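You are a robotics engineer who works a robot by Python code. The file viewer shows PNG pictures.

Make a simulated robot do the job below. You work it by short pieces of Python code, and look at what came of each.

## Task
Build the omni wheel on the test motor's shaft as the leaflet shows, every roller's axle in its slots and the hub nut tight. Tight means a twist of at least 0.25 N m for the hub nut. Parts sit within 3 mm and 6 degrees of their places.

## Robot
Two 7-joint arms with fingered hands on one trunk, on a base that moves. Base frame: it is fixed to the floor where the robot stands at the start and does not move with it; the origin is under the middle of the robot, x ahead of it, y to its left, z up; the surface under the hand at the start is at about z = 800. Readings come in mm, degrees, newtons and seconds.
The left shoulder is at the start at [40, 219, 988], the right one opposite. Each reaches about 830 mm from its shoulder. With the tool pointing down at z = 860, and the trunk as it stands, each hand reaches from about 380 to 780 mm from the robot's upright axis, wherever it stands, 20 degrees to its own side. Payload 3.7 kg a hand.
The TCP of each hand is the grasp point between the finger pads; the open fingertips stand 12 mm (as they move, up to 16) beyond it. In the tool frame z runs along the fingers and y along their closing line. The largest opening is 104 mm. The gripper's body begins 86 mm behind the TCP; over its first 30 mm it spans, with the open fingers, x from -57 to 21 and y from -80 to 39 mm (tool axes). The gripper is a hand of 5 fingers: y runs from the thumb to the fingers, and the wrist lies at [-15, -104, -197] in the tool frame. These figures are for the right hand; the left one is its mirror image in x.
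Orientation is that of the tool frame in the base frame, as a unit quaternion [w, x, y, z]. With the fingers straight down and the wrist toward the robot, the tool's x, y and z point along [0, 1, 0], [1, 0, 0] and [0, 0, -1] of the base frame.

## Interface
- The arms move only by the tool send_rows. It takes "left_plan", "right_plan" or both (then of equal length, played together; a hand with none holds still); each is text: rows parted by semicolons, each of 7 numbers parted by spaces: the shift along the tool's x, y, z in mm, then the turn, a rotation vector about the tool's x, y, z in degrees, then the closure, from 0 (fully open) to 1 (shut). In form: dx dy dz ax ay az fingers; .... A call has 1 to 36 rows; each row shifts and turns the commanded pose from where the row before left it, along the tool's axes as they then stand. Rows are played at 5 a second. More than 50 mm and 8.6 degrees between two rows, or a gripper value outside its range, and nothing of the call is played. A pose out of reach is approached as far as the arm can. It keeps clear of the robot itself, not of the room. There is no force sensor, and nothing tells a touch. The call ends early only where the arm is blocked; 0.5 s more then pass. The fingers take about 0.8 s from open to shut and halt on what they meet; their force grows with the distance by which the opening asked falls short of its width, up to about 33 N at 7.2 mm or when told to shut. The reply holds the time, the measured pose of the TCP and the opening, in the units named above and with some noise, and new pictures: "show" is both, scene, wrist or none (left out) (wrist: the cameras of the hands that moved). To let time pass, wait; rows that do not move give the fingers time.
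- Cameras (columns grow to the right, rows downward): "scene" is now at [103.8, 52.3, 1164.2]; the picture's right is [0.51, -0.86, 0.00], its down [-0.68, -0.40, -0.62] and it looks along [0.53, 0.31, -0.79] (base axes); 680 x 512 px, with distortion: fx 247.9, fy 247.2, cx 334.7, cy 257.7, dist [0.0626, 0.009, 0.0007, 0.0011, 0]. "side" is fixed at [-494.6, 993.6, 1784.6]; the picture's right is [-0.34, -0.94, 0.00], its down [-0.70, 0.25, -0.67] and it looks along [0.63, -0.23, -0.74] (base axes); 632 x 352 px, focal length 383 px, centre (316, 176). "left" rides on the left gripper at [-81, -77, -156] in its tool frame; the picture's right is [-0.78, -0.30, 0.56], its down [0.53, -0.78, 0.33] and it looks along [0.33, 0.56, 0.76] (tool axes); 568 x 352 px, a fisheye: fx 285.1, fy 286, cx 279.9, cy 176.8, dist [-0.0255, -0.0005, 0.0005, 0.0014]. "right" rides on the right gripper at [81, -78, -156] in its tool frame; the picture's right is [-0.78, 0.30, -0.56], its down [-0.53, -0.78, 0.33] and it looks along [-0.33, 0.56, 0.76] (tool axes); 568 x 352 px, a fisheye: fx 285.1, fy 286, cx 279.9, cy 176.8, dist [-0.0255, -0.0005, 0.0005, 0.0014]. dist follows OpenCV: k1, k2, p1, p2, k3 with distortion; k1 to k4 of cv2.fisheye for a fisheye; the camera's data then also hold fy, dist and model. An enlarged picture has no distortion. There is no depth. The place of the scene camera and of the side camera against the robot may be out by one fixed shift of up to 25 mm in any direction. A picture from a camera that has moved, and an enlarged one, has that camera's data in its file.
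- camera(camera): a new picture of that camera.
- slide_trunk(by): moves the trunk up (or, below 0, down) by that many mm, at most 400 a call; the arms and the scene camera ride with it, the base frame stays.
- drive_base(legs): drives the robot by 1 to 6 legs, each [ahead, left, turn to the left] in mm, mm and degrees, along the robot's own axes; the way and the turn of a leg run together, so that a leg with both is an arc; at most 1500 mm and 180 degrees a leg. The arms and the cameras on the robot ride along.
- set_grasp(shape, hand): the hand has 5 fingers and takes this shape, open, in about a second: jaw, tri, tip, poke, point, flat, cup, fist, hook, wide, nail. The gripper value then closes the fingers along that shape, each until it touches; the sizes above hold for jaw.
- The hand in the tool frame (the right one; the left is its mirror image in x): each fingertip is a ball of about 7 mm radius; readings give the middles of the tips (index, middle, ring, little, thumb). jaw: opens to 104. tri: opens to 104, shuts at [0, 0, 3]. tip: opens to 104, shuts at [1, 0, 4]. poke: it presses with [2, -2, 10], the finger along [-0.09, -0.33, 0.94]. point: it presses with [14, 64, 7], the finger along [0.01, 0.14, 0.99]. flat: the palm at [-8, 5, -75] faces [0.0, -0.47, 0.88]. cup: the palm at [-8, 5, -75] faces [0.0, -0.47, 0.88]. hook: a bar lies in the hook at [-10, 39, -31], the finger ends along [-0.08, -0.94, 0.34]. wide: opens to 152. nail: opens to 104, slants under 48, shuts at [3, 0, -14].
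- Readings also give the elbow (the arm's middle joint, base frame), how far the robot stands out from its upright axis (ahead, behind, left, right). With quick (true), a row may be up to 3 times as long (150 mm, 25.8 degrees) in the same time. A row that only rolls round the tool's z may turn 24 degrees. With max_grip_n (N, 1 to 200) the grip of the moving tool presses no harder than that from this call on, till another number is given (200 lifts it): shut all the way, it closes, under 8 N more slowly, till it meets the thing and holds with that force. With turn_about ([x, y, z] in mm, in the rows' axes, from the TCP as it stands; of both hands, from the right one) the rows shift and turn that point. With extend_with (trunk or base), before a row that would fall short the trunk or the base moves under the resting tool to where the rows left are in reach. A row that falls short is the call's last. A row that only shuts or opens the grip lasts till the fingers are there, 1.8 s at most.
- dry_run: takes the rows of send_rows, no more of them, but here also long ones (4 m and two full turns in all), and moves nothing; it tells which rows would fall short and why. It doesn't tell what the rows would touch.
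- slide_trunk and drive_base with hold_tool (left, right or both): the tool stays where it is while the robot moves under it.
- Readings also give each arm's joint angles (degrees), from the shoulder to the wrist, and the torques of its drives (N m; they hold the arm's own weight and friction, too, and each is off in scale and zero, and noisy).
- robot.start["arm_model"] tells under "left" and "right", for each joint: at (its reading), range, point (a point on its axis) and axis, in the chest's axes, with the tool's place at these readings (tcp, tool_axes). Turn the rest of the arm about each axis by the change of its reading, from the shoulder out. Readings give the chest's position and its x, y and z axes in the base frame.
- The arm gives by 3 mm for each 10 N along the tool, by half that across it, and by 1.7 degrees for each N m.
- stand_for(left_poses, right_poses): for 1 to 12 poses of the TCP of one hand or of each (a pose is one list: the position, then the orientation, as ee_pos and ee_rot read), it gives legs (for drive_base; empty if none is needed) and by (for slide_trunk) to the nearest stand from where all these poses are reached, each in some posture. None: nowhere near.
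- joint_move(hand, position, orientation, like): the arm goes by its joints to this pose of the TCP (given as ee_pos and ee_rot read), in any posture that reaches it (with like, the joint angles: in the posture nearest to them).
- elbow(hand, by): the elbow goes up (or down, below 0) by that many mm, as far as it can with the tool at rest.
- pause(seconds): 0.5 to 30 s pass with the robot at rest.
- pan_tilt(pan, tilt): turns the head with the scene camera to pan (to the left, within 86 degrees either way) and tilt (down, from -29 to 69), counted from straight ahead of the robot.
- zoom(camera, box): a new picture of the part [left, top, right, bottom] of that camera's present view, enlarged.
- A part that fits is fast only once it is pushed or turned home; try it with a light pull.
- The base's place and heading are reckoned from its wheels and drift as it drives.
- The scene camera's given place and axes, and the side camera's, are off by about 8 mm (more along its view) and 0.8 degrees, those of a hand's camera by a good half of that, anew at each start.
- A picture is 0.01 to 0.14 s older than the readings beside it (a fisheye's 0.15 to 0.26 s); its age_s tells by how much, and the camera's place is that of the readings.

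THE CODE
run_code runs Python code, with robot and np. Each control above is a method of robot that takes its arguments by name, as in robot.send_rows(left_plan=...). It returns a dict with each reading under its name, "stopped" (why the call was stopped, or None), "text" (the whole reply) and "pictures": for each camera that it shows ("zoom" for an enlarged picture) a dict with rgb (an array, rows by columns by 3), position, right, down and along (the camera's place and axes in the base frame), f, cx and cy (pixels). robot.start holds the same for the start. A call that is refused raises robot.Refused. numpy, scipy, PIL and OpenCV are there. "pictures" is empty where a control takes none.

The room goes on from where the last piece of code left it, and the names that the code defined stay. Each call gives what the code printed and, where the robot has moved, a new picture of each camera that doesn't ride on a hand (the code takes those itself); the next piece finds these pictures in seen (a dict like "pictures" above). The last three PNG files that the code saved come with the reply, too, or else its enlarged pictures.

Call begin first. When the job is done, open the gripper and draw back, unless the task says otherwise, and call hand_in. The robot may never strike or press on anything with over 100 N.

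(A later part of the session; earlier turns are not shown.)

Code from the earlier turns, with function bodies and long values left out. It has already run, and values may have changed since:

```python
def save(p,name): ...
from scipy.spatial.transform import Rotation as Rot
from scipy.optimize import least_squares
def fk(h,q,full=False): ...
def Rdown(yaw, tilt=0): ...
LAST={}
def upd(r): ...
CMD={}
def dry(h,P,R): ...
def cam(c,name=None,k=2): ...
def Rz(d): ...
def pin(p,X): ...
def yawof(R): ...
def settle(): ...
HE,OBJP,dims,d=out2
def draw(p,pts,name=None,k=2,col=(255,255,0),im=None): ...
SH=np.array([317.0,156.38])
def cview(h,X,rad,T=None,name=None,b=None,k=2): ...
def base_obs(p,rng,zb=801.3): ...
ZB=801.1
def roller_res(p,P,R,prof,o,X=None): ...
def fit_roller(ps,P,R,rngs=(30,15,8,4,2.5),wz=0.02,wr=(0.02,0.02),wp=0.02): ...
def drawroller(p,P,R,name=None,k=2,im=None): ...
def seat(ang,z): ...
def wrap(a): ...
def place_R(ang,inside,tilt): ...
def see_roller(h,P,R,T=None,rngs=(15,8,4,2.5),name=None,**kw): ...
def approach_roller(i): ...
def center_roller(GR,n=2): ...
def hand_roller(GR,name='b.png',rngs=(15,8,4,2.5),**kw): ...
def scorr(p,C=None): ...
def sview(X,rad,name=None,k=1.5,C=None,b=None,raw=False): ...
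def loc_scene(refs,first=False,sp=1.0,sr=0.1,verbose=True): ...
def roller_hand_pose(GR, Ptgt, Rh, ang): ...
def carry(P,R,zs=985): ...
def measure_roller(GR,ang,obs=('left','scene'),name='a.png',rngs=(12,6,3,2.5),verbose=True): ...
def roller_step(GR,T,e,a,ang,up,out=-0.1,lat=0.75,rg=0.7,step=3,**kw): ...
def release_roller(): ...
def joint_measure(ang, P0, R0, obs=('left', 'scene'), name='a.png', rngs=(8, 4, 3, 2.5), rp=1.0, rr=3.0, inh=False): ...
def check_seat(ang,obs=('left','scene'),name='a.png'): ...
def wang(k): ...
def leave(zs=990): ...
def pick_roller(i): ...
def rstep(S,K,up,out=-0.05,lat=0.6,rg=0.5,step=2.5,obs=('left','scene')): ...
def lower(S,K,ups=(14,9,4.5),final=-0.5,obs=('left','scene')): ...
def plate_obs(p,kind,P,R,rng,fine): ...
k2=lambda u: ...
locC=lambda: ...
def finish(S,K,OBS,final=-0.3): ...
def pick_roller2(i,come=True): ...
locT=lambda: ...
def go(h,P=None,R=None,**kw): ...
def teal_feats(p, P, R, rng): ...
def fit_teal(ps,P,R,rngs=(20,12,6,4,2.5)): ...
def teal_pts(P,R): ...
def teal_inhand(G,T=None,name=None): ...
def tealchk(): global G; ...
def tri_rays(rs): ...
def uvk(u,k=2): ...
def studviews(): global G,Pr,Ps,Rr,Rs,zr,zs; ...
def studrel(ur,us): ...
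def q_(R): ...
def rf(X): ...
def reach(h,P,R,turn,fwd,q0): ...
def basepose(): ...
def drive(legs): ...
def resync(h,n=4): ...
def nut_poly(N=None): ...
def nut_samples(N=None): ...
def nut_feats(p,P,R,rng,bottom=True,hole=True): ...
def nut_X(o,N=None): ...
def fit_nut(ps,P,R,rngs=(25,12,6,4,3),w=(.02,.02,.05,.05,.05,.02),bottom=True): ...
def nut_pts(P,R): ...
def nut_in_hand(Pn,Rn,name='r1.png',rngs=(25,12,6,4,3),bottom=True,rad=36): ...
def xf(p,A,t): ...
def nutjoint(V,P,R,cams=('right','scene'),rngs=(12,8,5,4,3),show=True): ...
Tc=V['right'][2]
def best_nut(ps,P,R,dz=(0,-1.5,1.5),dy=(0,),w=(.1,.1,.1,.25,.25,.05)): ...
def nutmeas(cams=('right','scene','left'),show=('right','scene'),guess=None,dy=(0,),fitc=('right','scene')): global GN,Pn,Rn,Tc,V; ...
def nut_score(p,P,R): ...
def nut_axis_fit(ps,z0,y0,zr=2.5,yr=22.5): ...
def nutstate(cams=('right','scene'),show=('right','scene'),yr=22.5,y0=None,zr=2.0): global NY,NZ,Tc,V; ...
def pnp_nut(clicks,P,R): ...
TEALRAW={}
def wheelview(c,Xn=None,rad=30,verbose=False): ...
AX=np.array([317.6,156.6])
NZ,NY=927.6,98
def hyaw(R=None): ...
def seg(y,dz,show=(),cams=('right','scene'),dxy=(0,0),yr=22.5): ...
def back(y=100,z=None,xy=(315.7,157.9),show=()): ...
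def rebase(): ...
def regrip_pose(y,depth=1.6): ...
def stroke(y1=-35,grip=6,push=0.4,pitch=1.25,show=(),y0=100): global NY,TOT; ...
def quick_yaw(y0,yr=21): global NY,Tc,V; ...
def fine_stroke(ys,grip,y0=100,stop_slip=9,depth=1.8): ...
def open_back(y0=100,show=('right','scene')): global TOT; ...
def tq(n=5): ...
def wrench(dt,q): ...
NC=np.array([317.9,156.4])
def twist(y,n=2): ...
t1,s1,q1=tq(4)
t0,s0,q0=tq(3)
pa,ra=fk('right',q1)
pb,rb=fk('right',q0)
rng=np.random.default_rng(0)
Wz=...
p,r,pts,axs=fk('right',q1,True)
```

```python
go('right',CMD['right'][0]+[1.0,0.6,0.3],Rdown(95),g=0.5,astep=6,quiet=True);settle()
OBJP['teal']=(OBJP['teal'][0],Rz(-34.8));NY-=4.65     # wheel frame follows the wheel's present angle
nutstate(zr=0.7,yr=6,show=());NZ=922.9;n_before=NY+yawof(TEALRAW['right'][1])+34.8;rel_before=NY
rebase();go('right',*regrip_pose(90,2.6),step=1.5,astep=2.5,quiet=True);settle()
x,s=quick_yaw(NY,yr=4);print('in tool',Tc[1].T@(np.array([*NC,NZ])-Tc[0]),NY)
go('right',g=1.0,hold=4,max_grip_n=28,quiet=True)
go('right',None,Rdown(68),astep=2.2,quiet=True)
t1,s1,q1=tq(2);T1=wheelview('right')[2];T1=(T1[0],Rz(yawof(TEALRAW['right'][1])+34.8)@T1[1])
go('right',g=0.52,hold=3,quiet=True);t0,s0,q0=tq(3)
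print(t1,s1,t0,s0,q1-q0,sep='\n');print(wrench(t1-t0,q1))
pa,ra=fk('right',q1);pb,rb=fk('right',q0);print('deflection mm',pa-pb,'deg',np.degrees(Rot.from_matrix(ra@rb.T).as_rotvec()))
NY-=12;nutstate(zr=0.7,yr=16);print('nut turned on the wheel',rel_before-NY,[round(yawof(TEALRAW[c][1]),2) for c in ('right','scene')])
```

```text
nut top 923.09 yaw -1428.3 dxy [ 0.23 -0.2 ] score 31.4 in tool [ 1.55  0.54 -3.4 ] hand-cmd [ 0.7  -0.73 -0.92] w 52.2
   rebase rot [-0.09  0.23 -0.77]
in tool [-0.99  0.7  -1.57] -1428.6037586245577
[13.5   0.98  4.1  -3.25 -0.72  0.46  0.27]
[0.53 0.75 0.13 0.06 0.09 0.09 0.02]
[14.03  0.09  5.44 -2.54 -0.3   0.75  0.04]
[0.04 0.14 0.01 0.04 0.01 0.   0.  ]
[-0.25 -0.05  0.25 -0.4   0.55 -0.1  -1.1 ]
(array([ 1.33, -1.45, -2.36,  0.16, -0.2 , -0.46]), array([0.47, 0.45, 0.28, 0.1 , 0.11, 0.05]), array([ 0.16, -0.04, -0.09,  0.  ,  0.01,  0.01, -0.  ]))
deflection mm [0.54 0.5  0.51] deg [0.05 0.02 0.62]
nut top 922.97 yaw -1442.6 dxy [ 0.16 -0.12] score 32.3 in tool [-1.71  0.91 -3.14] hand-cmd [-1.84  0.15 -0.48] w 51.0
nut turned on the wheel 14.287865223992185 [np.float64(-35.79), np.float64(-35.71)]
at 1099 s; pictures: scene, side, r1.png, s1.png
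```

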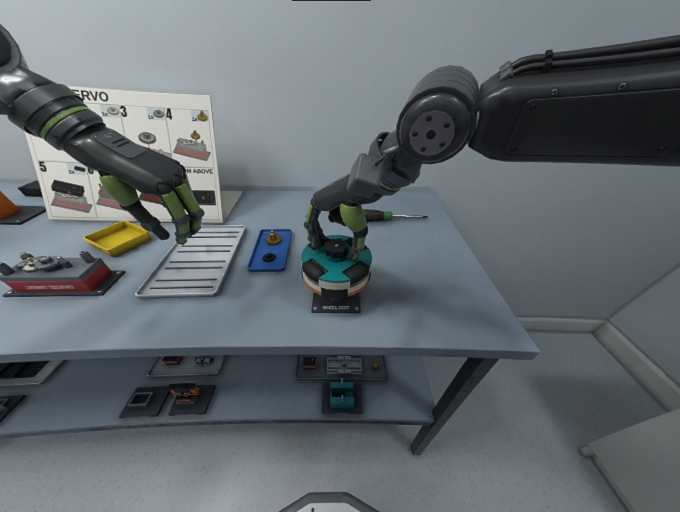

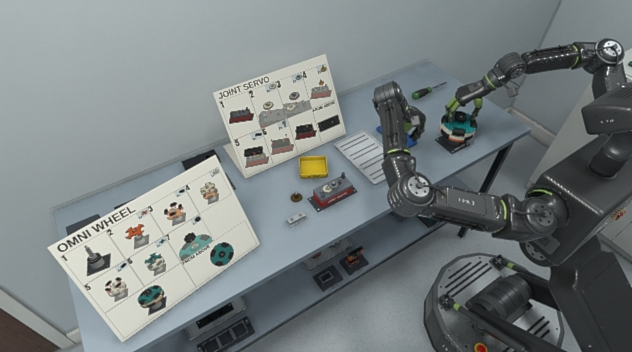

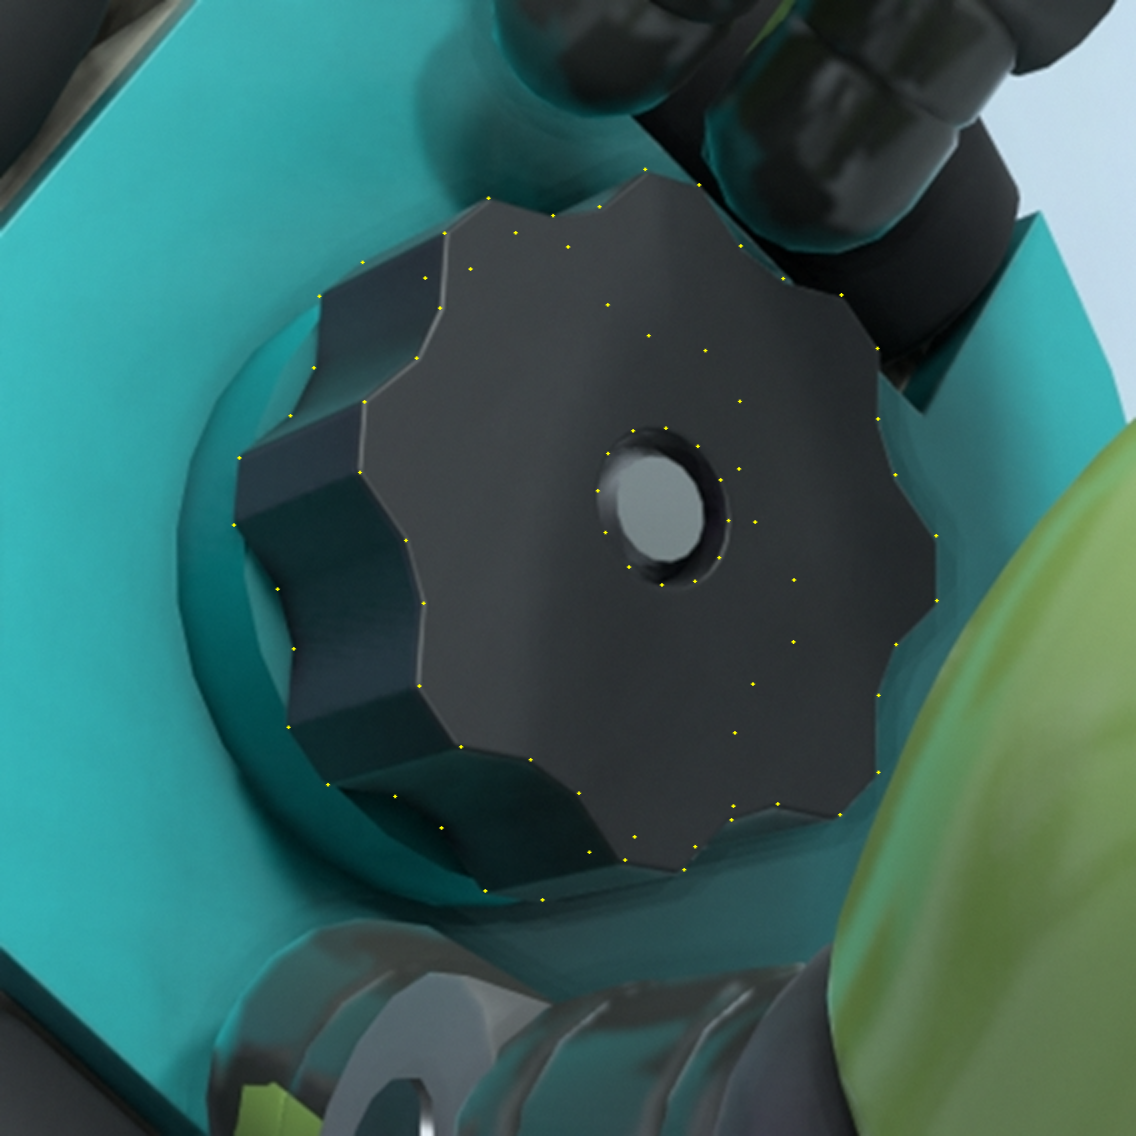

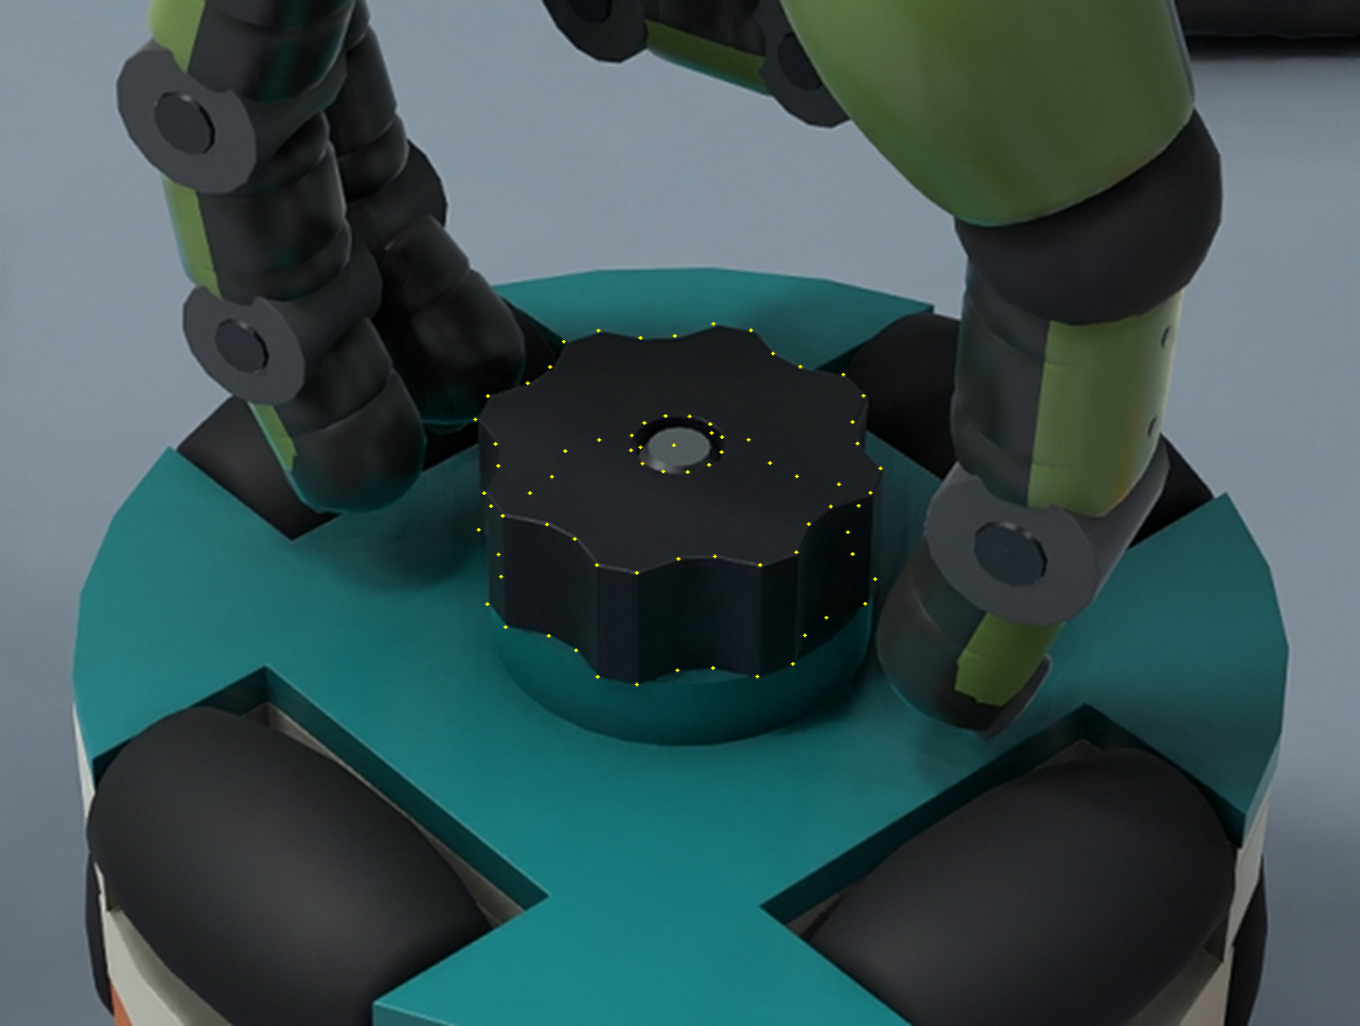

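```python
go('right',CMD['right'][0]+[0,0,4],g=0.4,step=2,quiet=True)
go('right',CMD['right'][0]+[0,0,45],step=10,quiet=True)
go('right',np.array([350,110,985.]),Rdown(95),g=0.2,step=15,quiet=True);settle()
OBJP['teal']=(OBJP['teal'][0],Rz(-35.75))
ps=sview(np.array([317,156,862.]),85,'s1.png',k=2)
pl=cview('left',np.array([317,156,872.]),80,name='l1.png')
pr=cview('right',np.array([317,156,885.]),76,name='r1.png')
for nm,p in (('scene',ps),('left',pl),('right',pr)):
    P,R,n,nt=fit_teal([p],*OBJP['teal'],rngs=(10,5,3,2.5));print(nm,'teal',P,round(yawof(R),2),np.degrees(R[:2,2]),n,nt)
e=base_obs(sview(np.array([*SH,803]),62),6,ZB);p=sview(np.array([*SH,803]),62)
f=lambda x:((pin(p,(e[0]-[*SH,0])@Rz(x[2]).T+[SH[0]+x[0],SH[1]+x[1],0])-e[1])*e[2]).sum(1)
print('motor base shift x,y,yaw',least_squares(f,np.zeros(3),loss='cauchy').x,len(e[0]))
draw(ps,np.zeros((1,3))+[317,156,700],'s1.png');draw(pl,np.zeros((1,3))+[317,156,500],'l1.png');draw(pr,np.zeros((1,3))+[317,156,500],'r1.png')
```

```text
scene teal [317.09 156.56 901.58] -35.68 [-0.21 -0.08] 94 96
left teal [316.19 157.5  902.52] -35.67 [-0.  -0.1] 80 84
right teal [316.4  156.53 901.36] -35.76 [0.03 0.02] 97 99
motor base shift x,y,yaw [-0.1   0.35  0.29] 46
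at 1103 s; pictures: scene, side, s1.png, l1.png, r1.png
```

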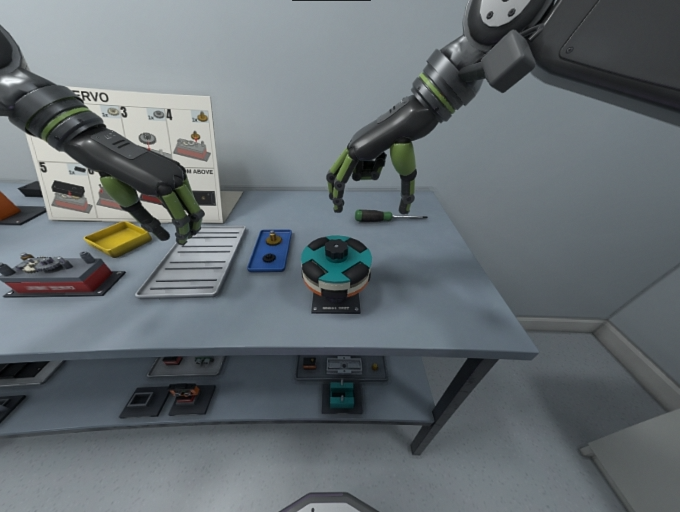

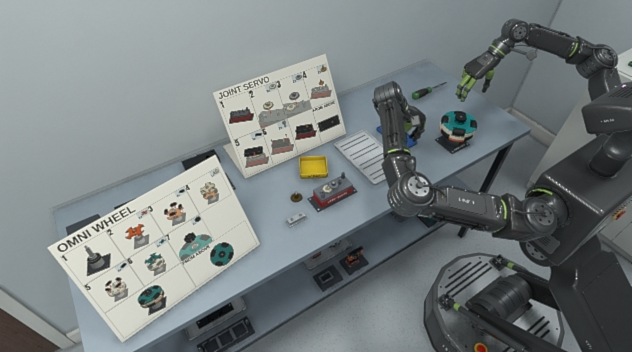

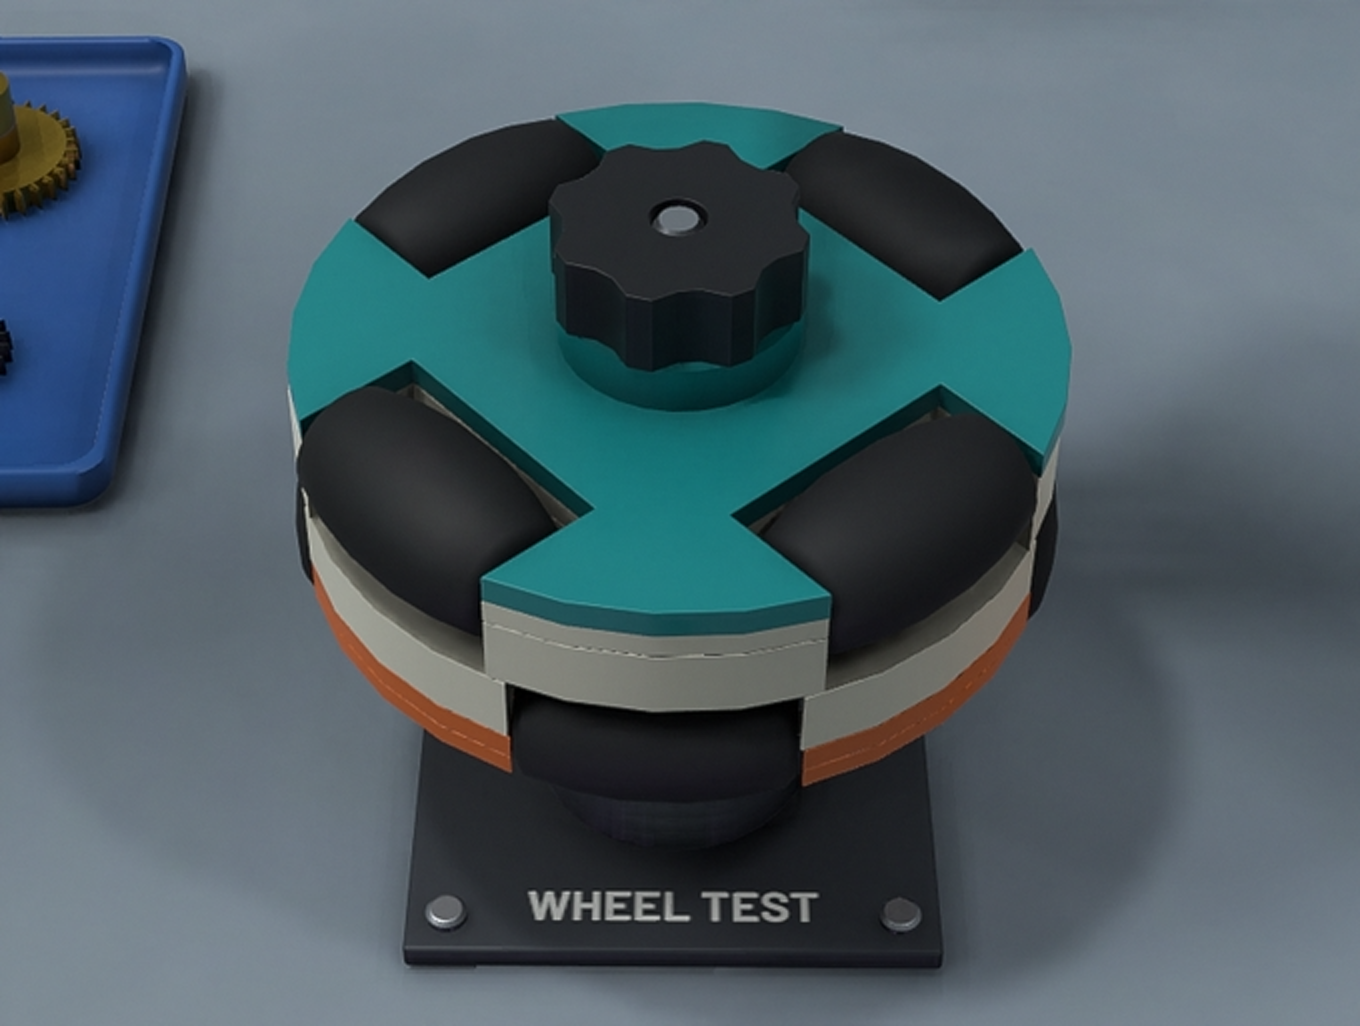

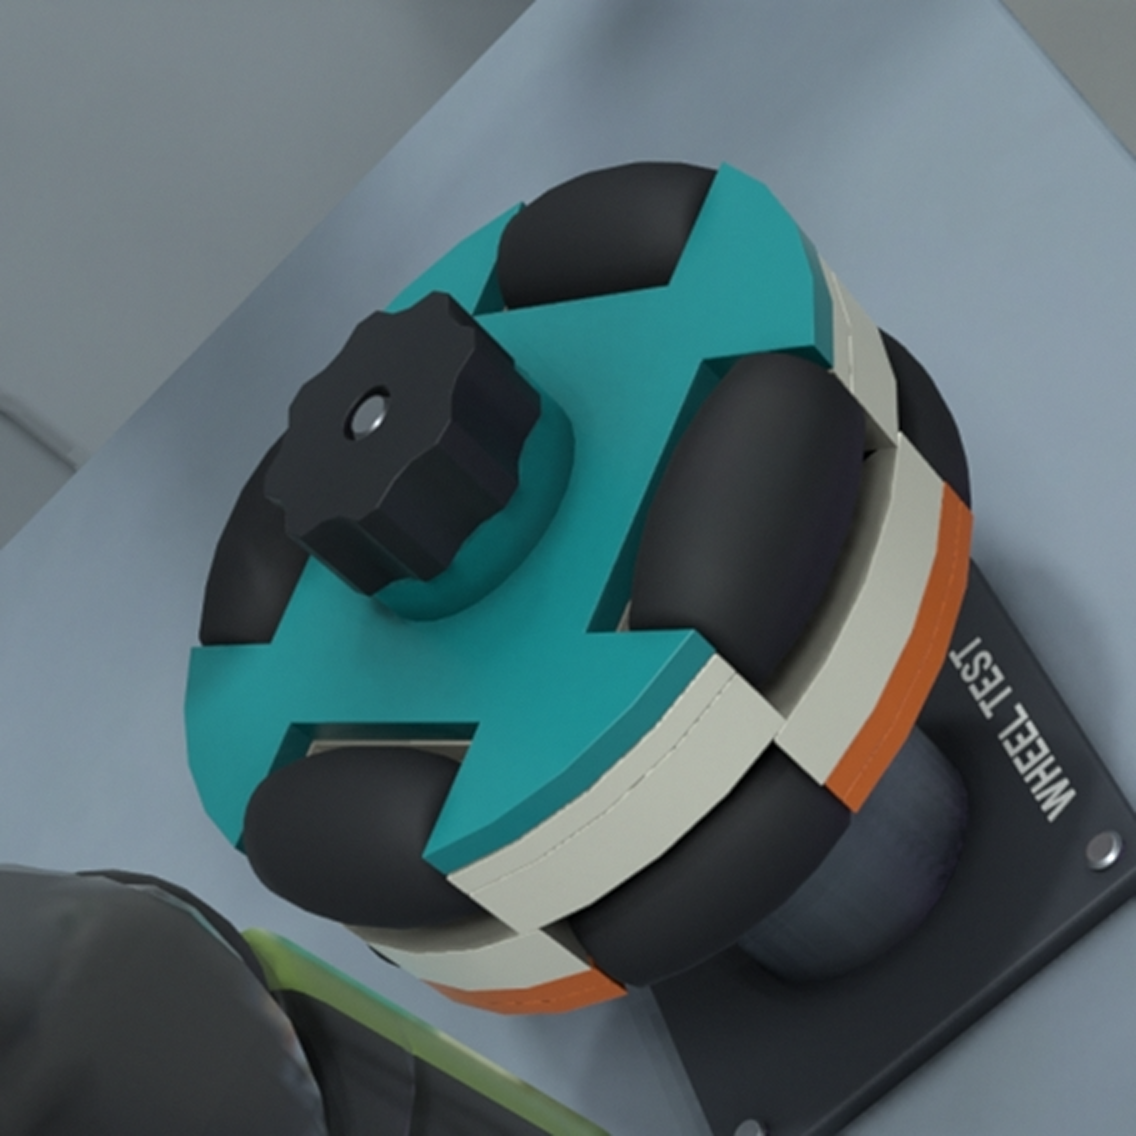

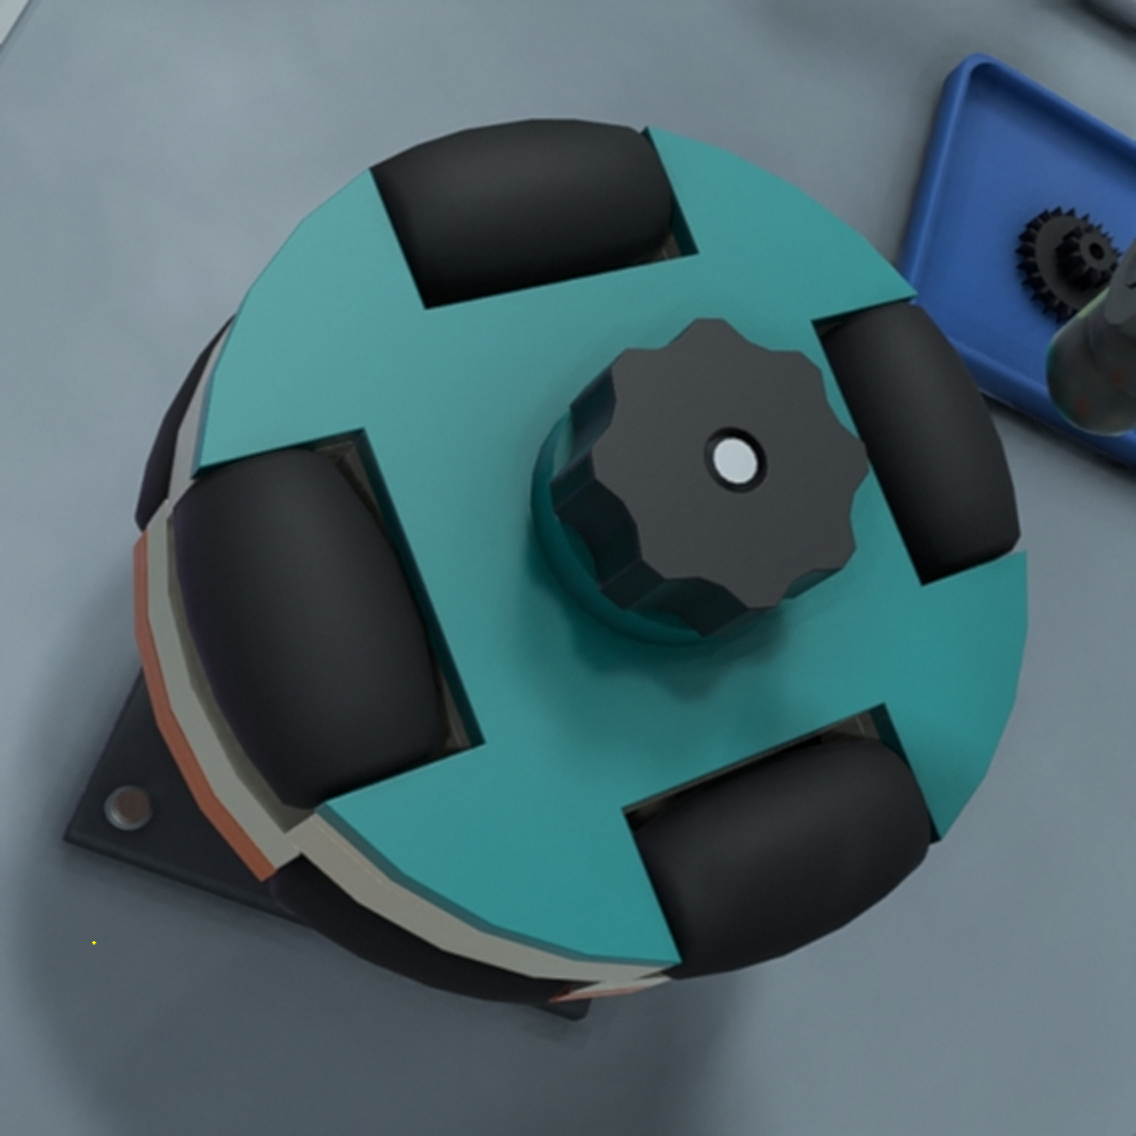

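```python
t=dry('right',[500,40,930],Rdown(70));print(t[:200])
if t.startswith('every'):
    go('right',np.array([440,50,985.]),Rdown(80),step=25,quiet=True);go('right',np.array([500,40,930.]),Rdown(70),step=20,quiet=True);settle()
    pr=cview('right',np.array([317,156,880.]),76,name='r1.png')
upd(robot.pause(seconds=5))
v=wheelview('scene',np.array([*AX,NZ-8]),32);x,s=nut_axis_fit([v[1]],NZ,NY-0.95,0.7,8);print('nut',x,s,'was',NY-0.95,NZ)
save(robot.start['pictures']['side'],'side0.png');save(cam('side'),'side1.png')
```

```text
every row is in reach
right fingertips at the last pose, as now bent (base frame): [[506.0, 90.0, 927.0], [523.0, 83.0, 928.0], [519.0, 26.0, 987.0], [529.0, 21.0, 993.0], [481.0, -6.0, 928.0]]
nut [  923.24 -1444.55     0.1     -0.27] 19.94683009704446 was -1443.5753351410976 922.967132877508
at 1111 s; pictures: scene, side, r1.png, side0.png, side1.png
```

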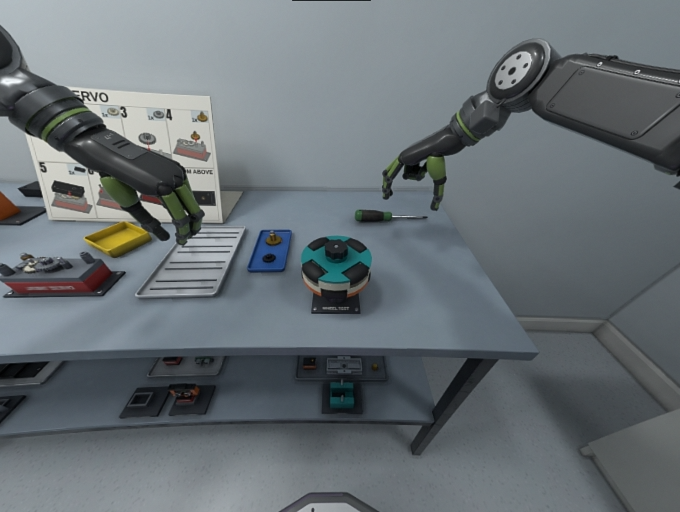

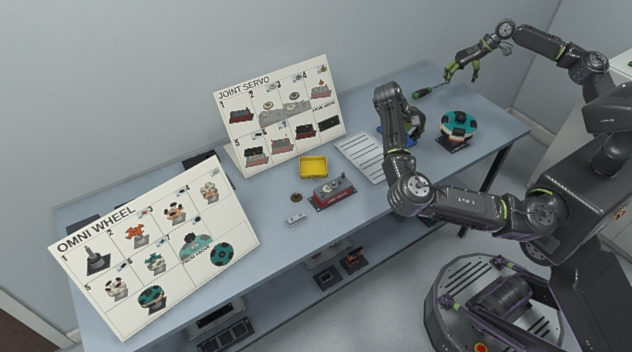

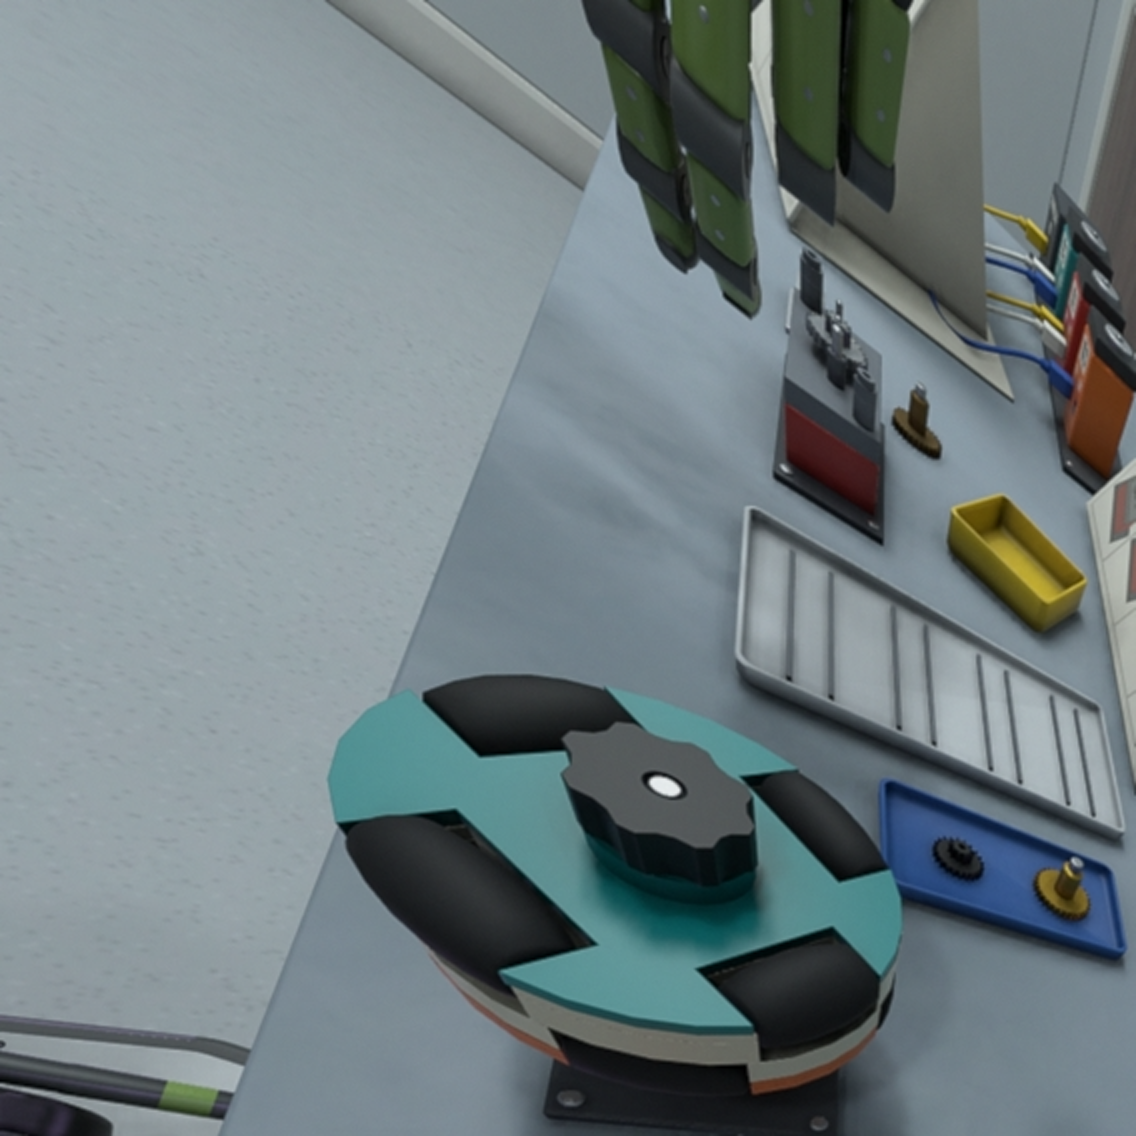

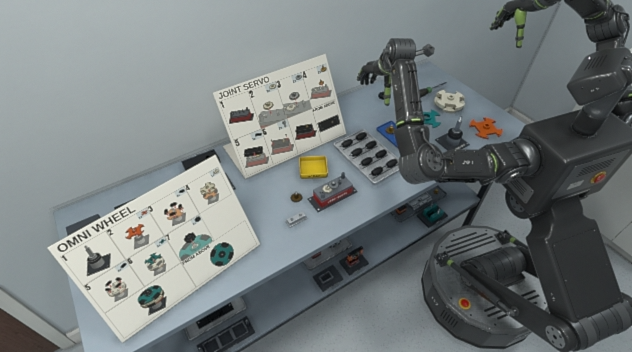

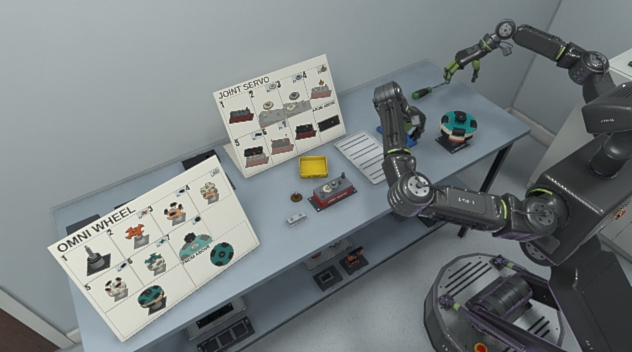

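```python
go('right',np.array([400,-60,1020.]),Rdown(45),g=0.0,step=25,quiet=True)
go('right',np.array([340,-110,1030.]),Rdown(25),step=25)
go('left',np.array([230,440,1030.]),Rdown(-30),g=0.0,step=20);settle()
ps=sview(np.array([317,156,862.]),110,'s1.png',k=1.5)
print(LAST['left_width'],LAST['right_width'])
```

```text
right pos [ 338.9 -110.8 1031. ] dP [-1.1 -0.8  1. ] dR [ 0.39 -0.25 -0.09] w 103.7 q [ 144.   67. -106.  110.  102.  -83.   33.] chest z 988.7
left pos [ 229.6  438.7 1029.1] dP [-0.4 -1.3 -0.9] dR [-0.06  0.1   0.  ] w 94.6 q [ 133.   64. -100.   97.  118.  -79.   -6.] chest z 986.2
94.6 103.7
at 1118 s; pictures: scene, side, s1.png
```

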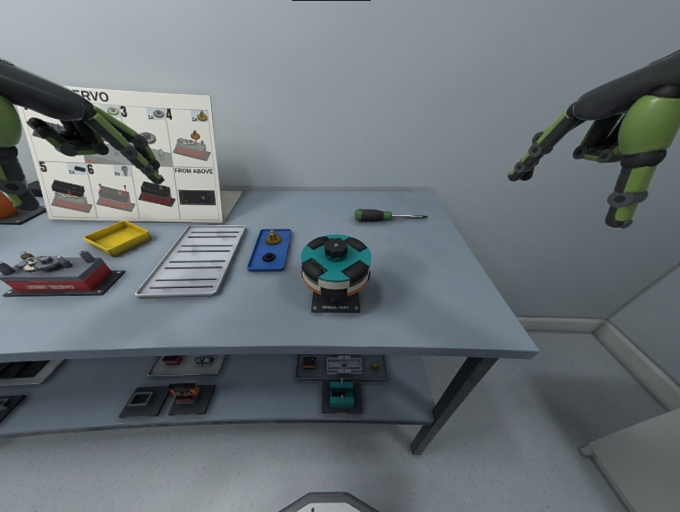

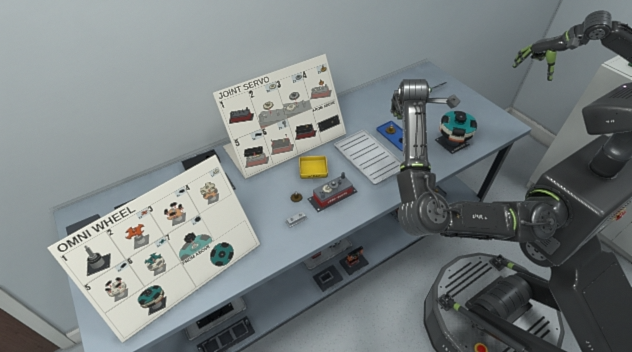

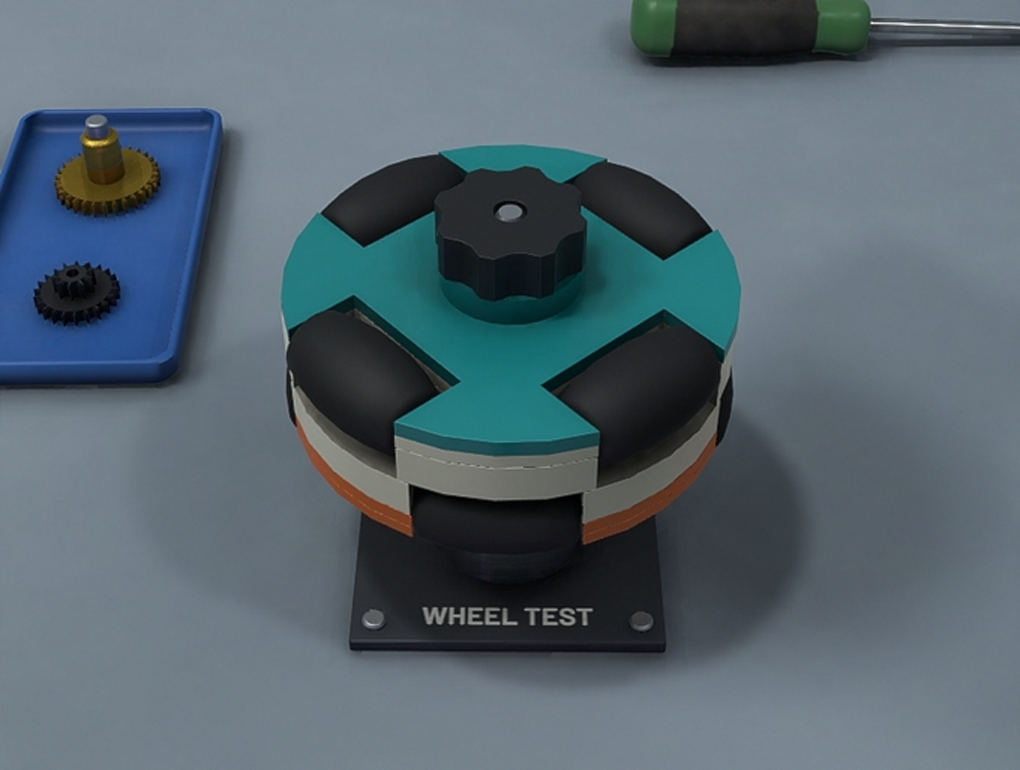

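Request:
hand_in()

```text
Handed in.
```

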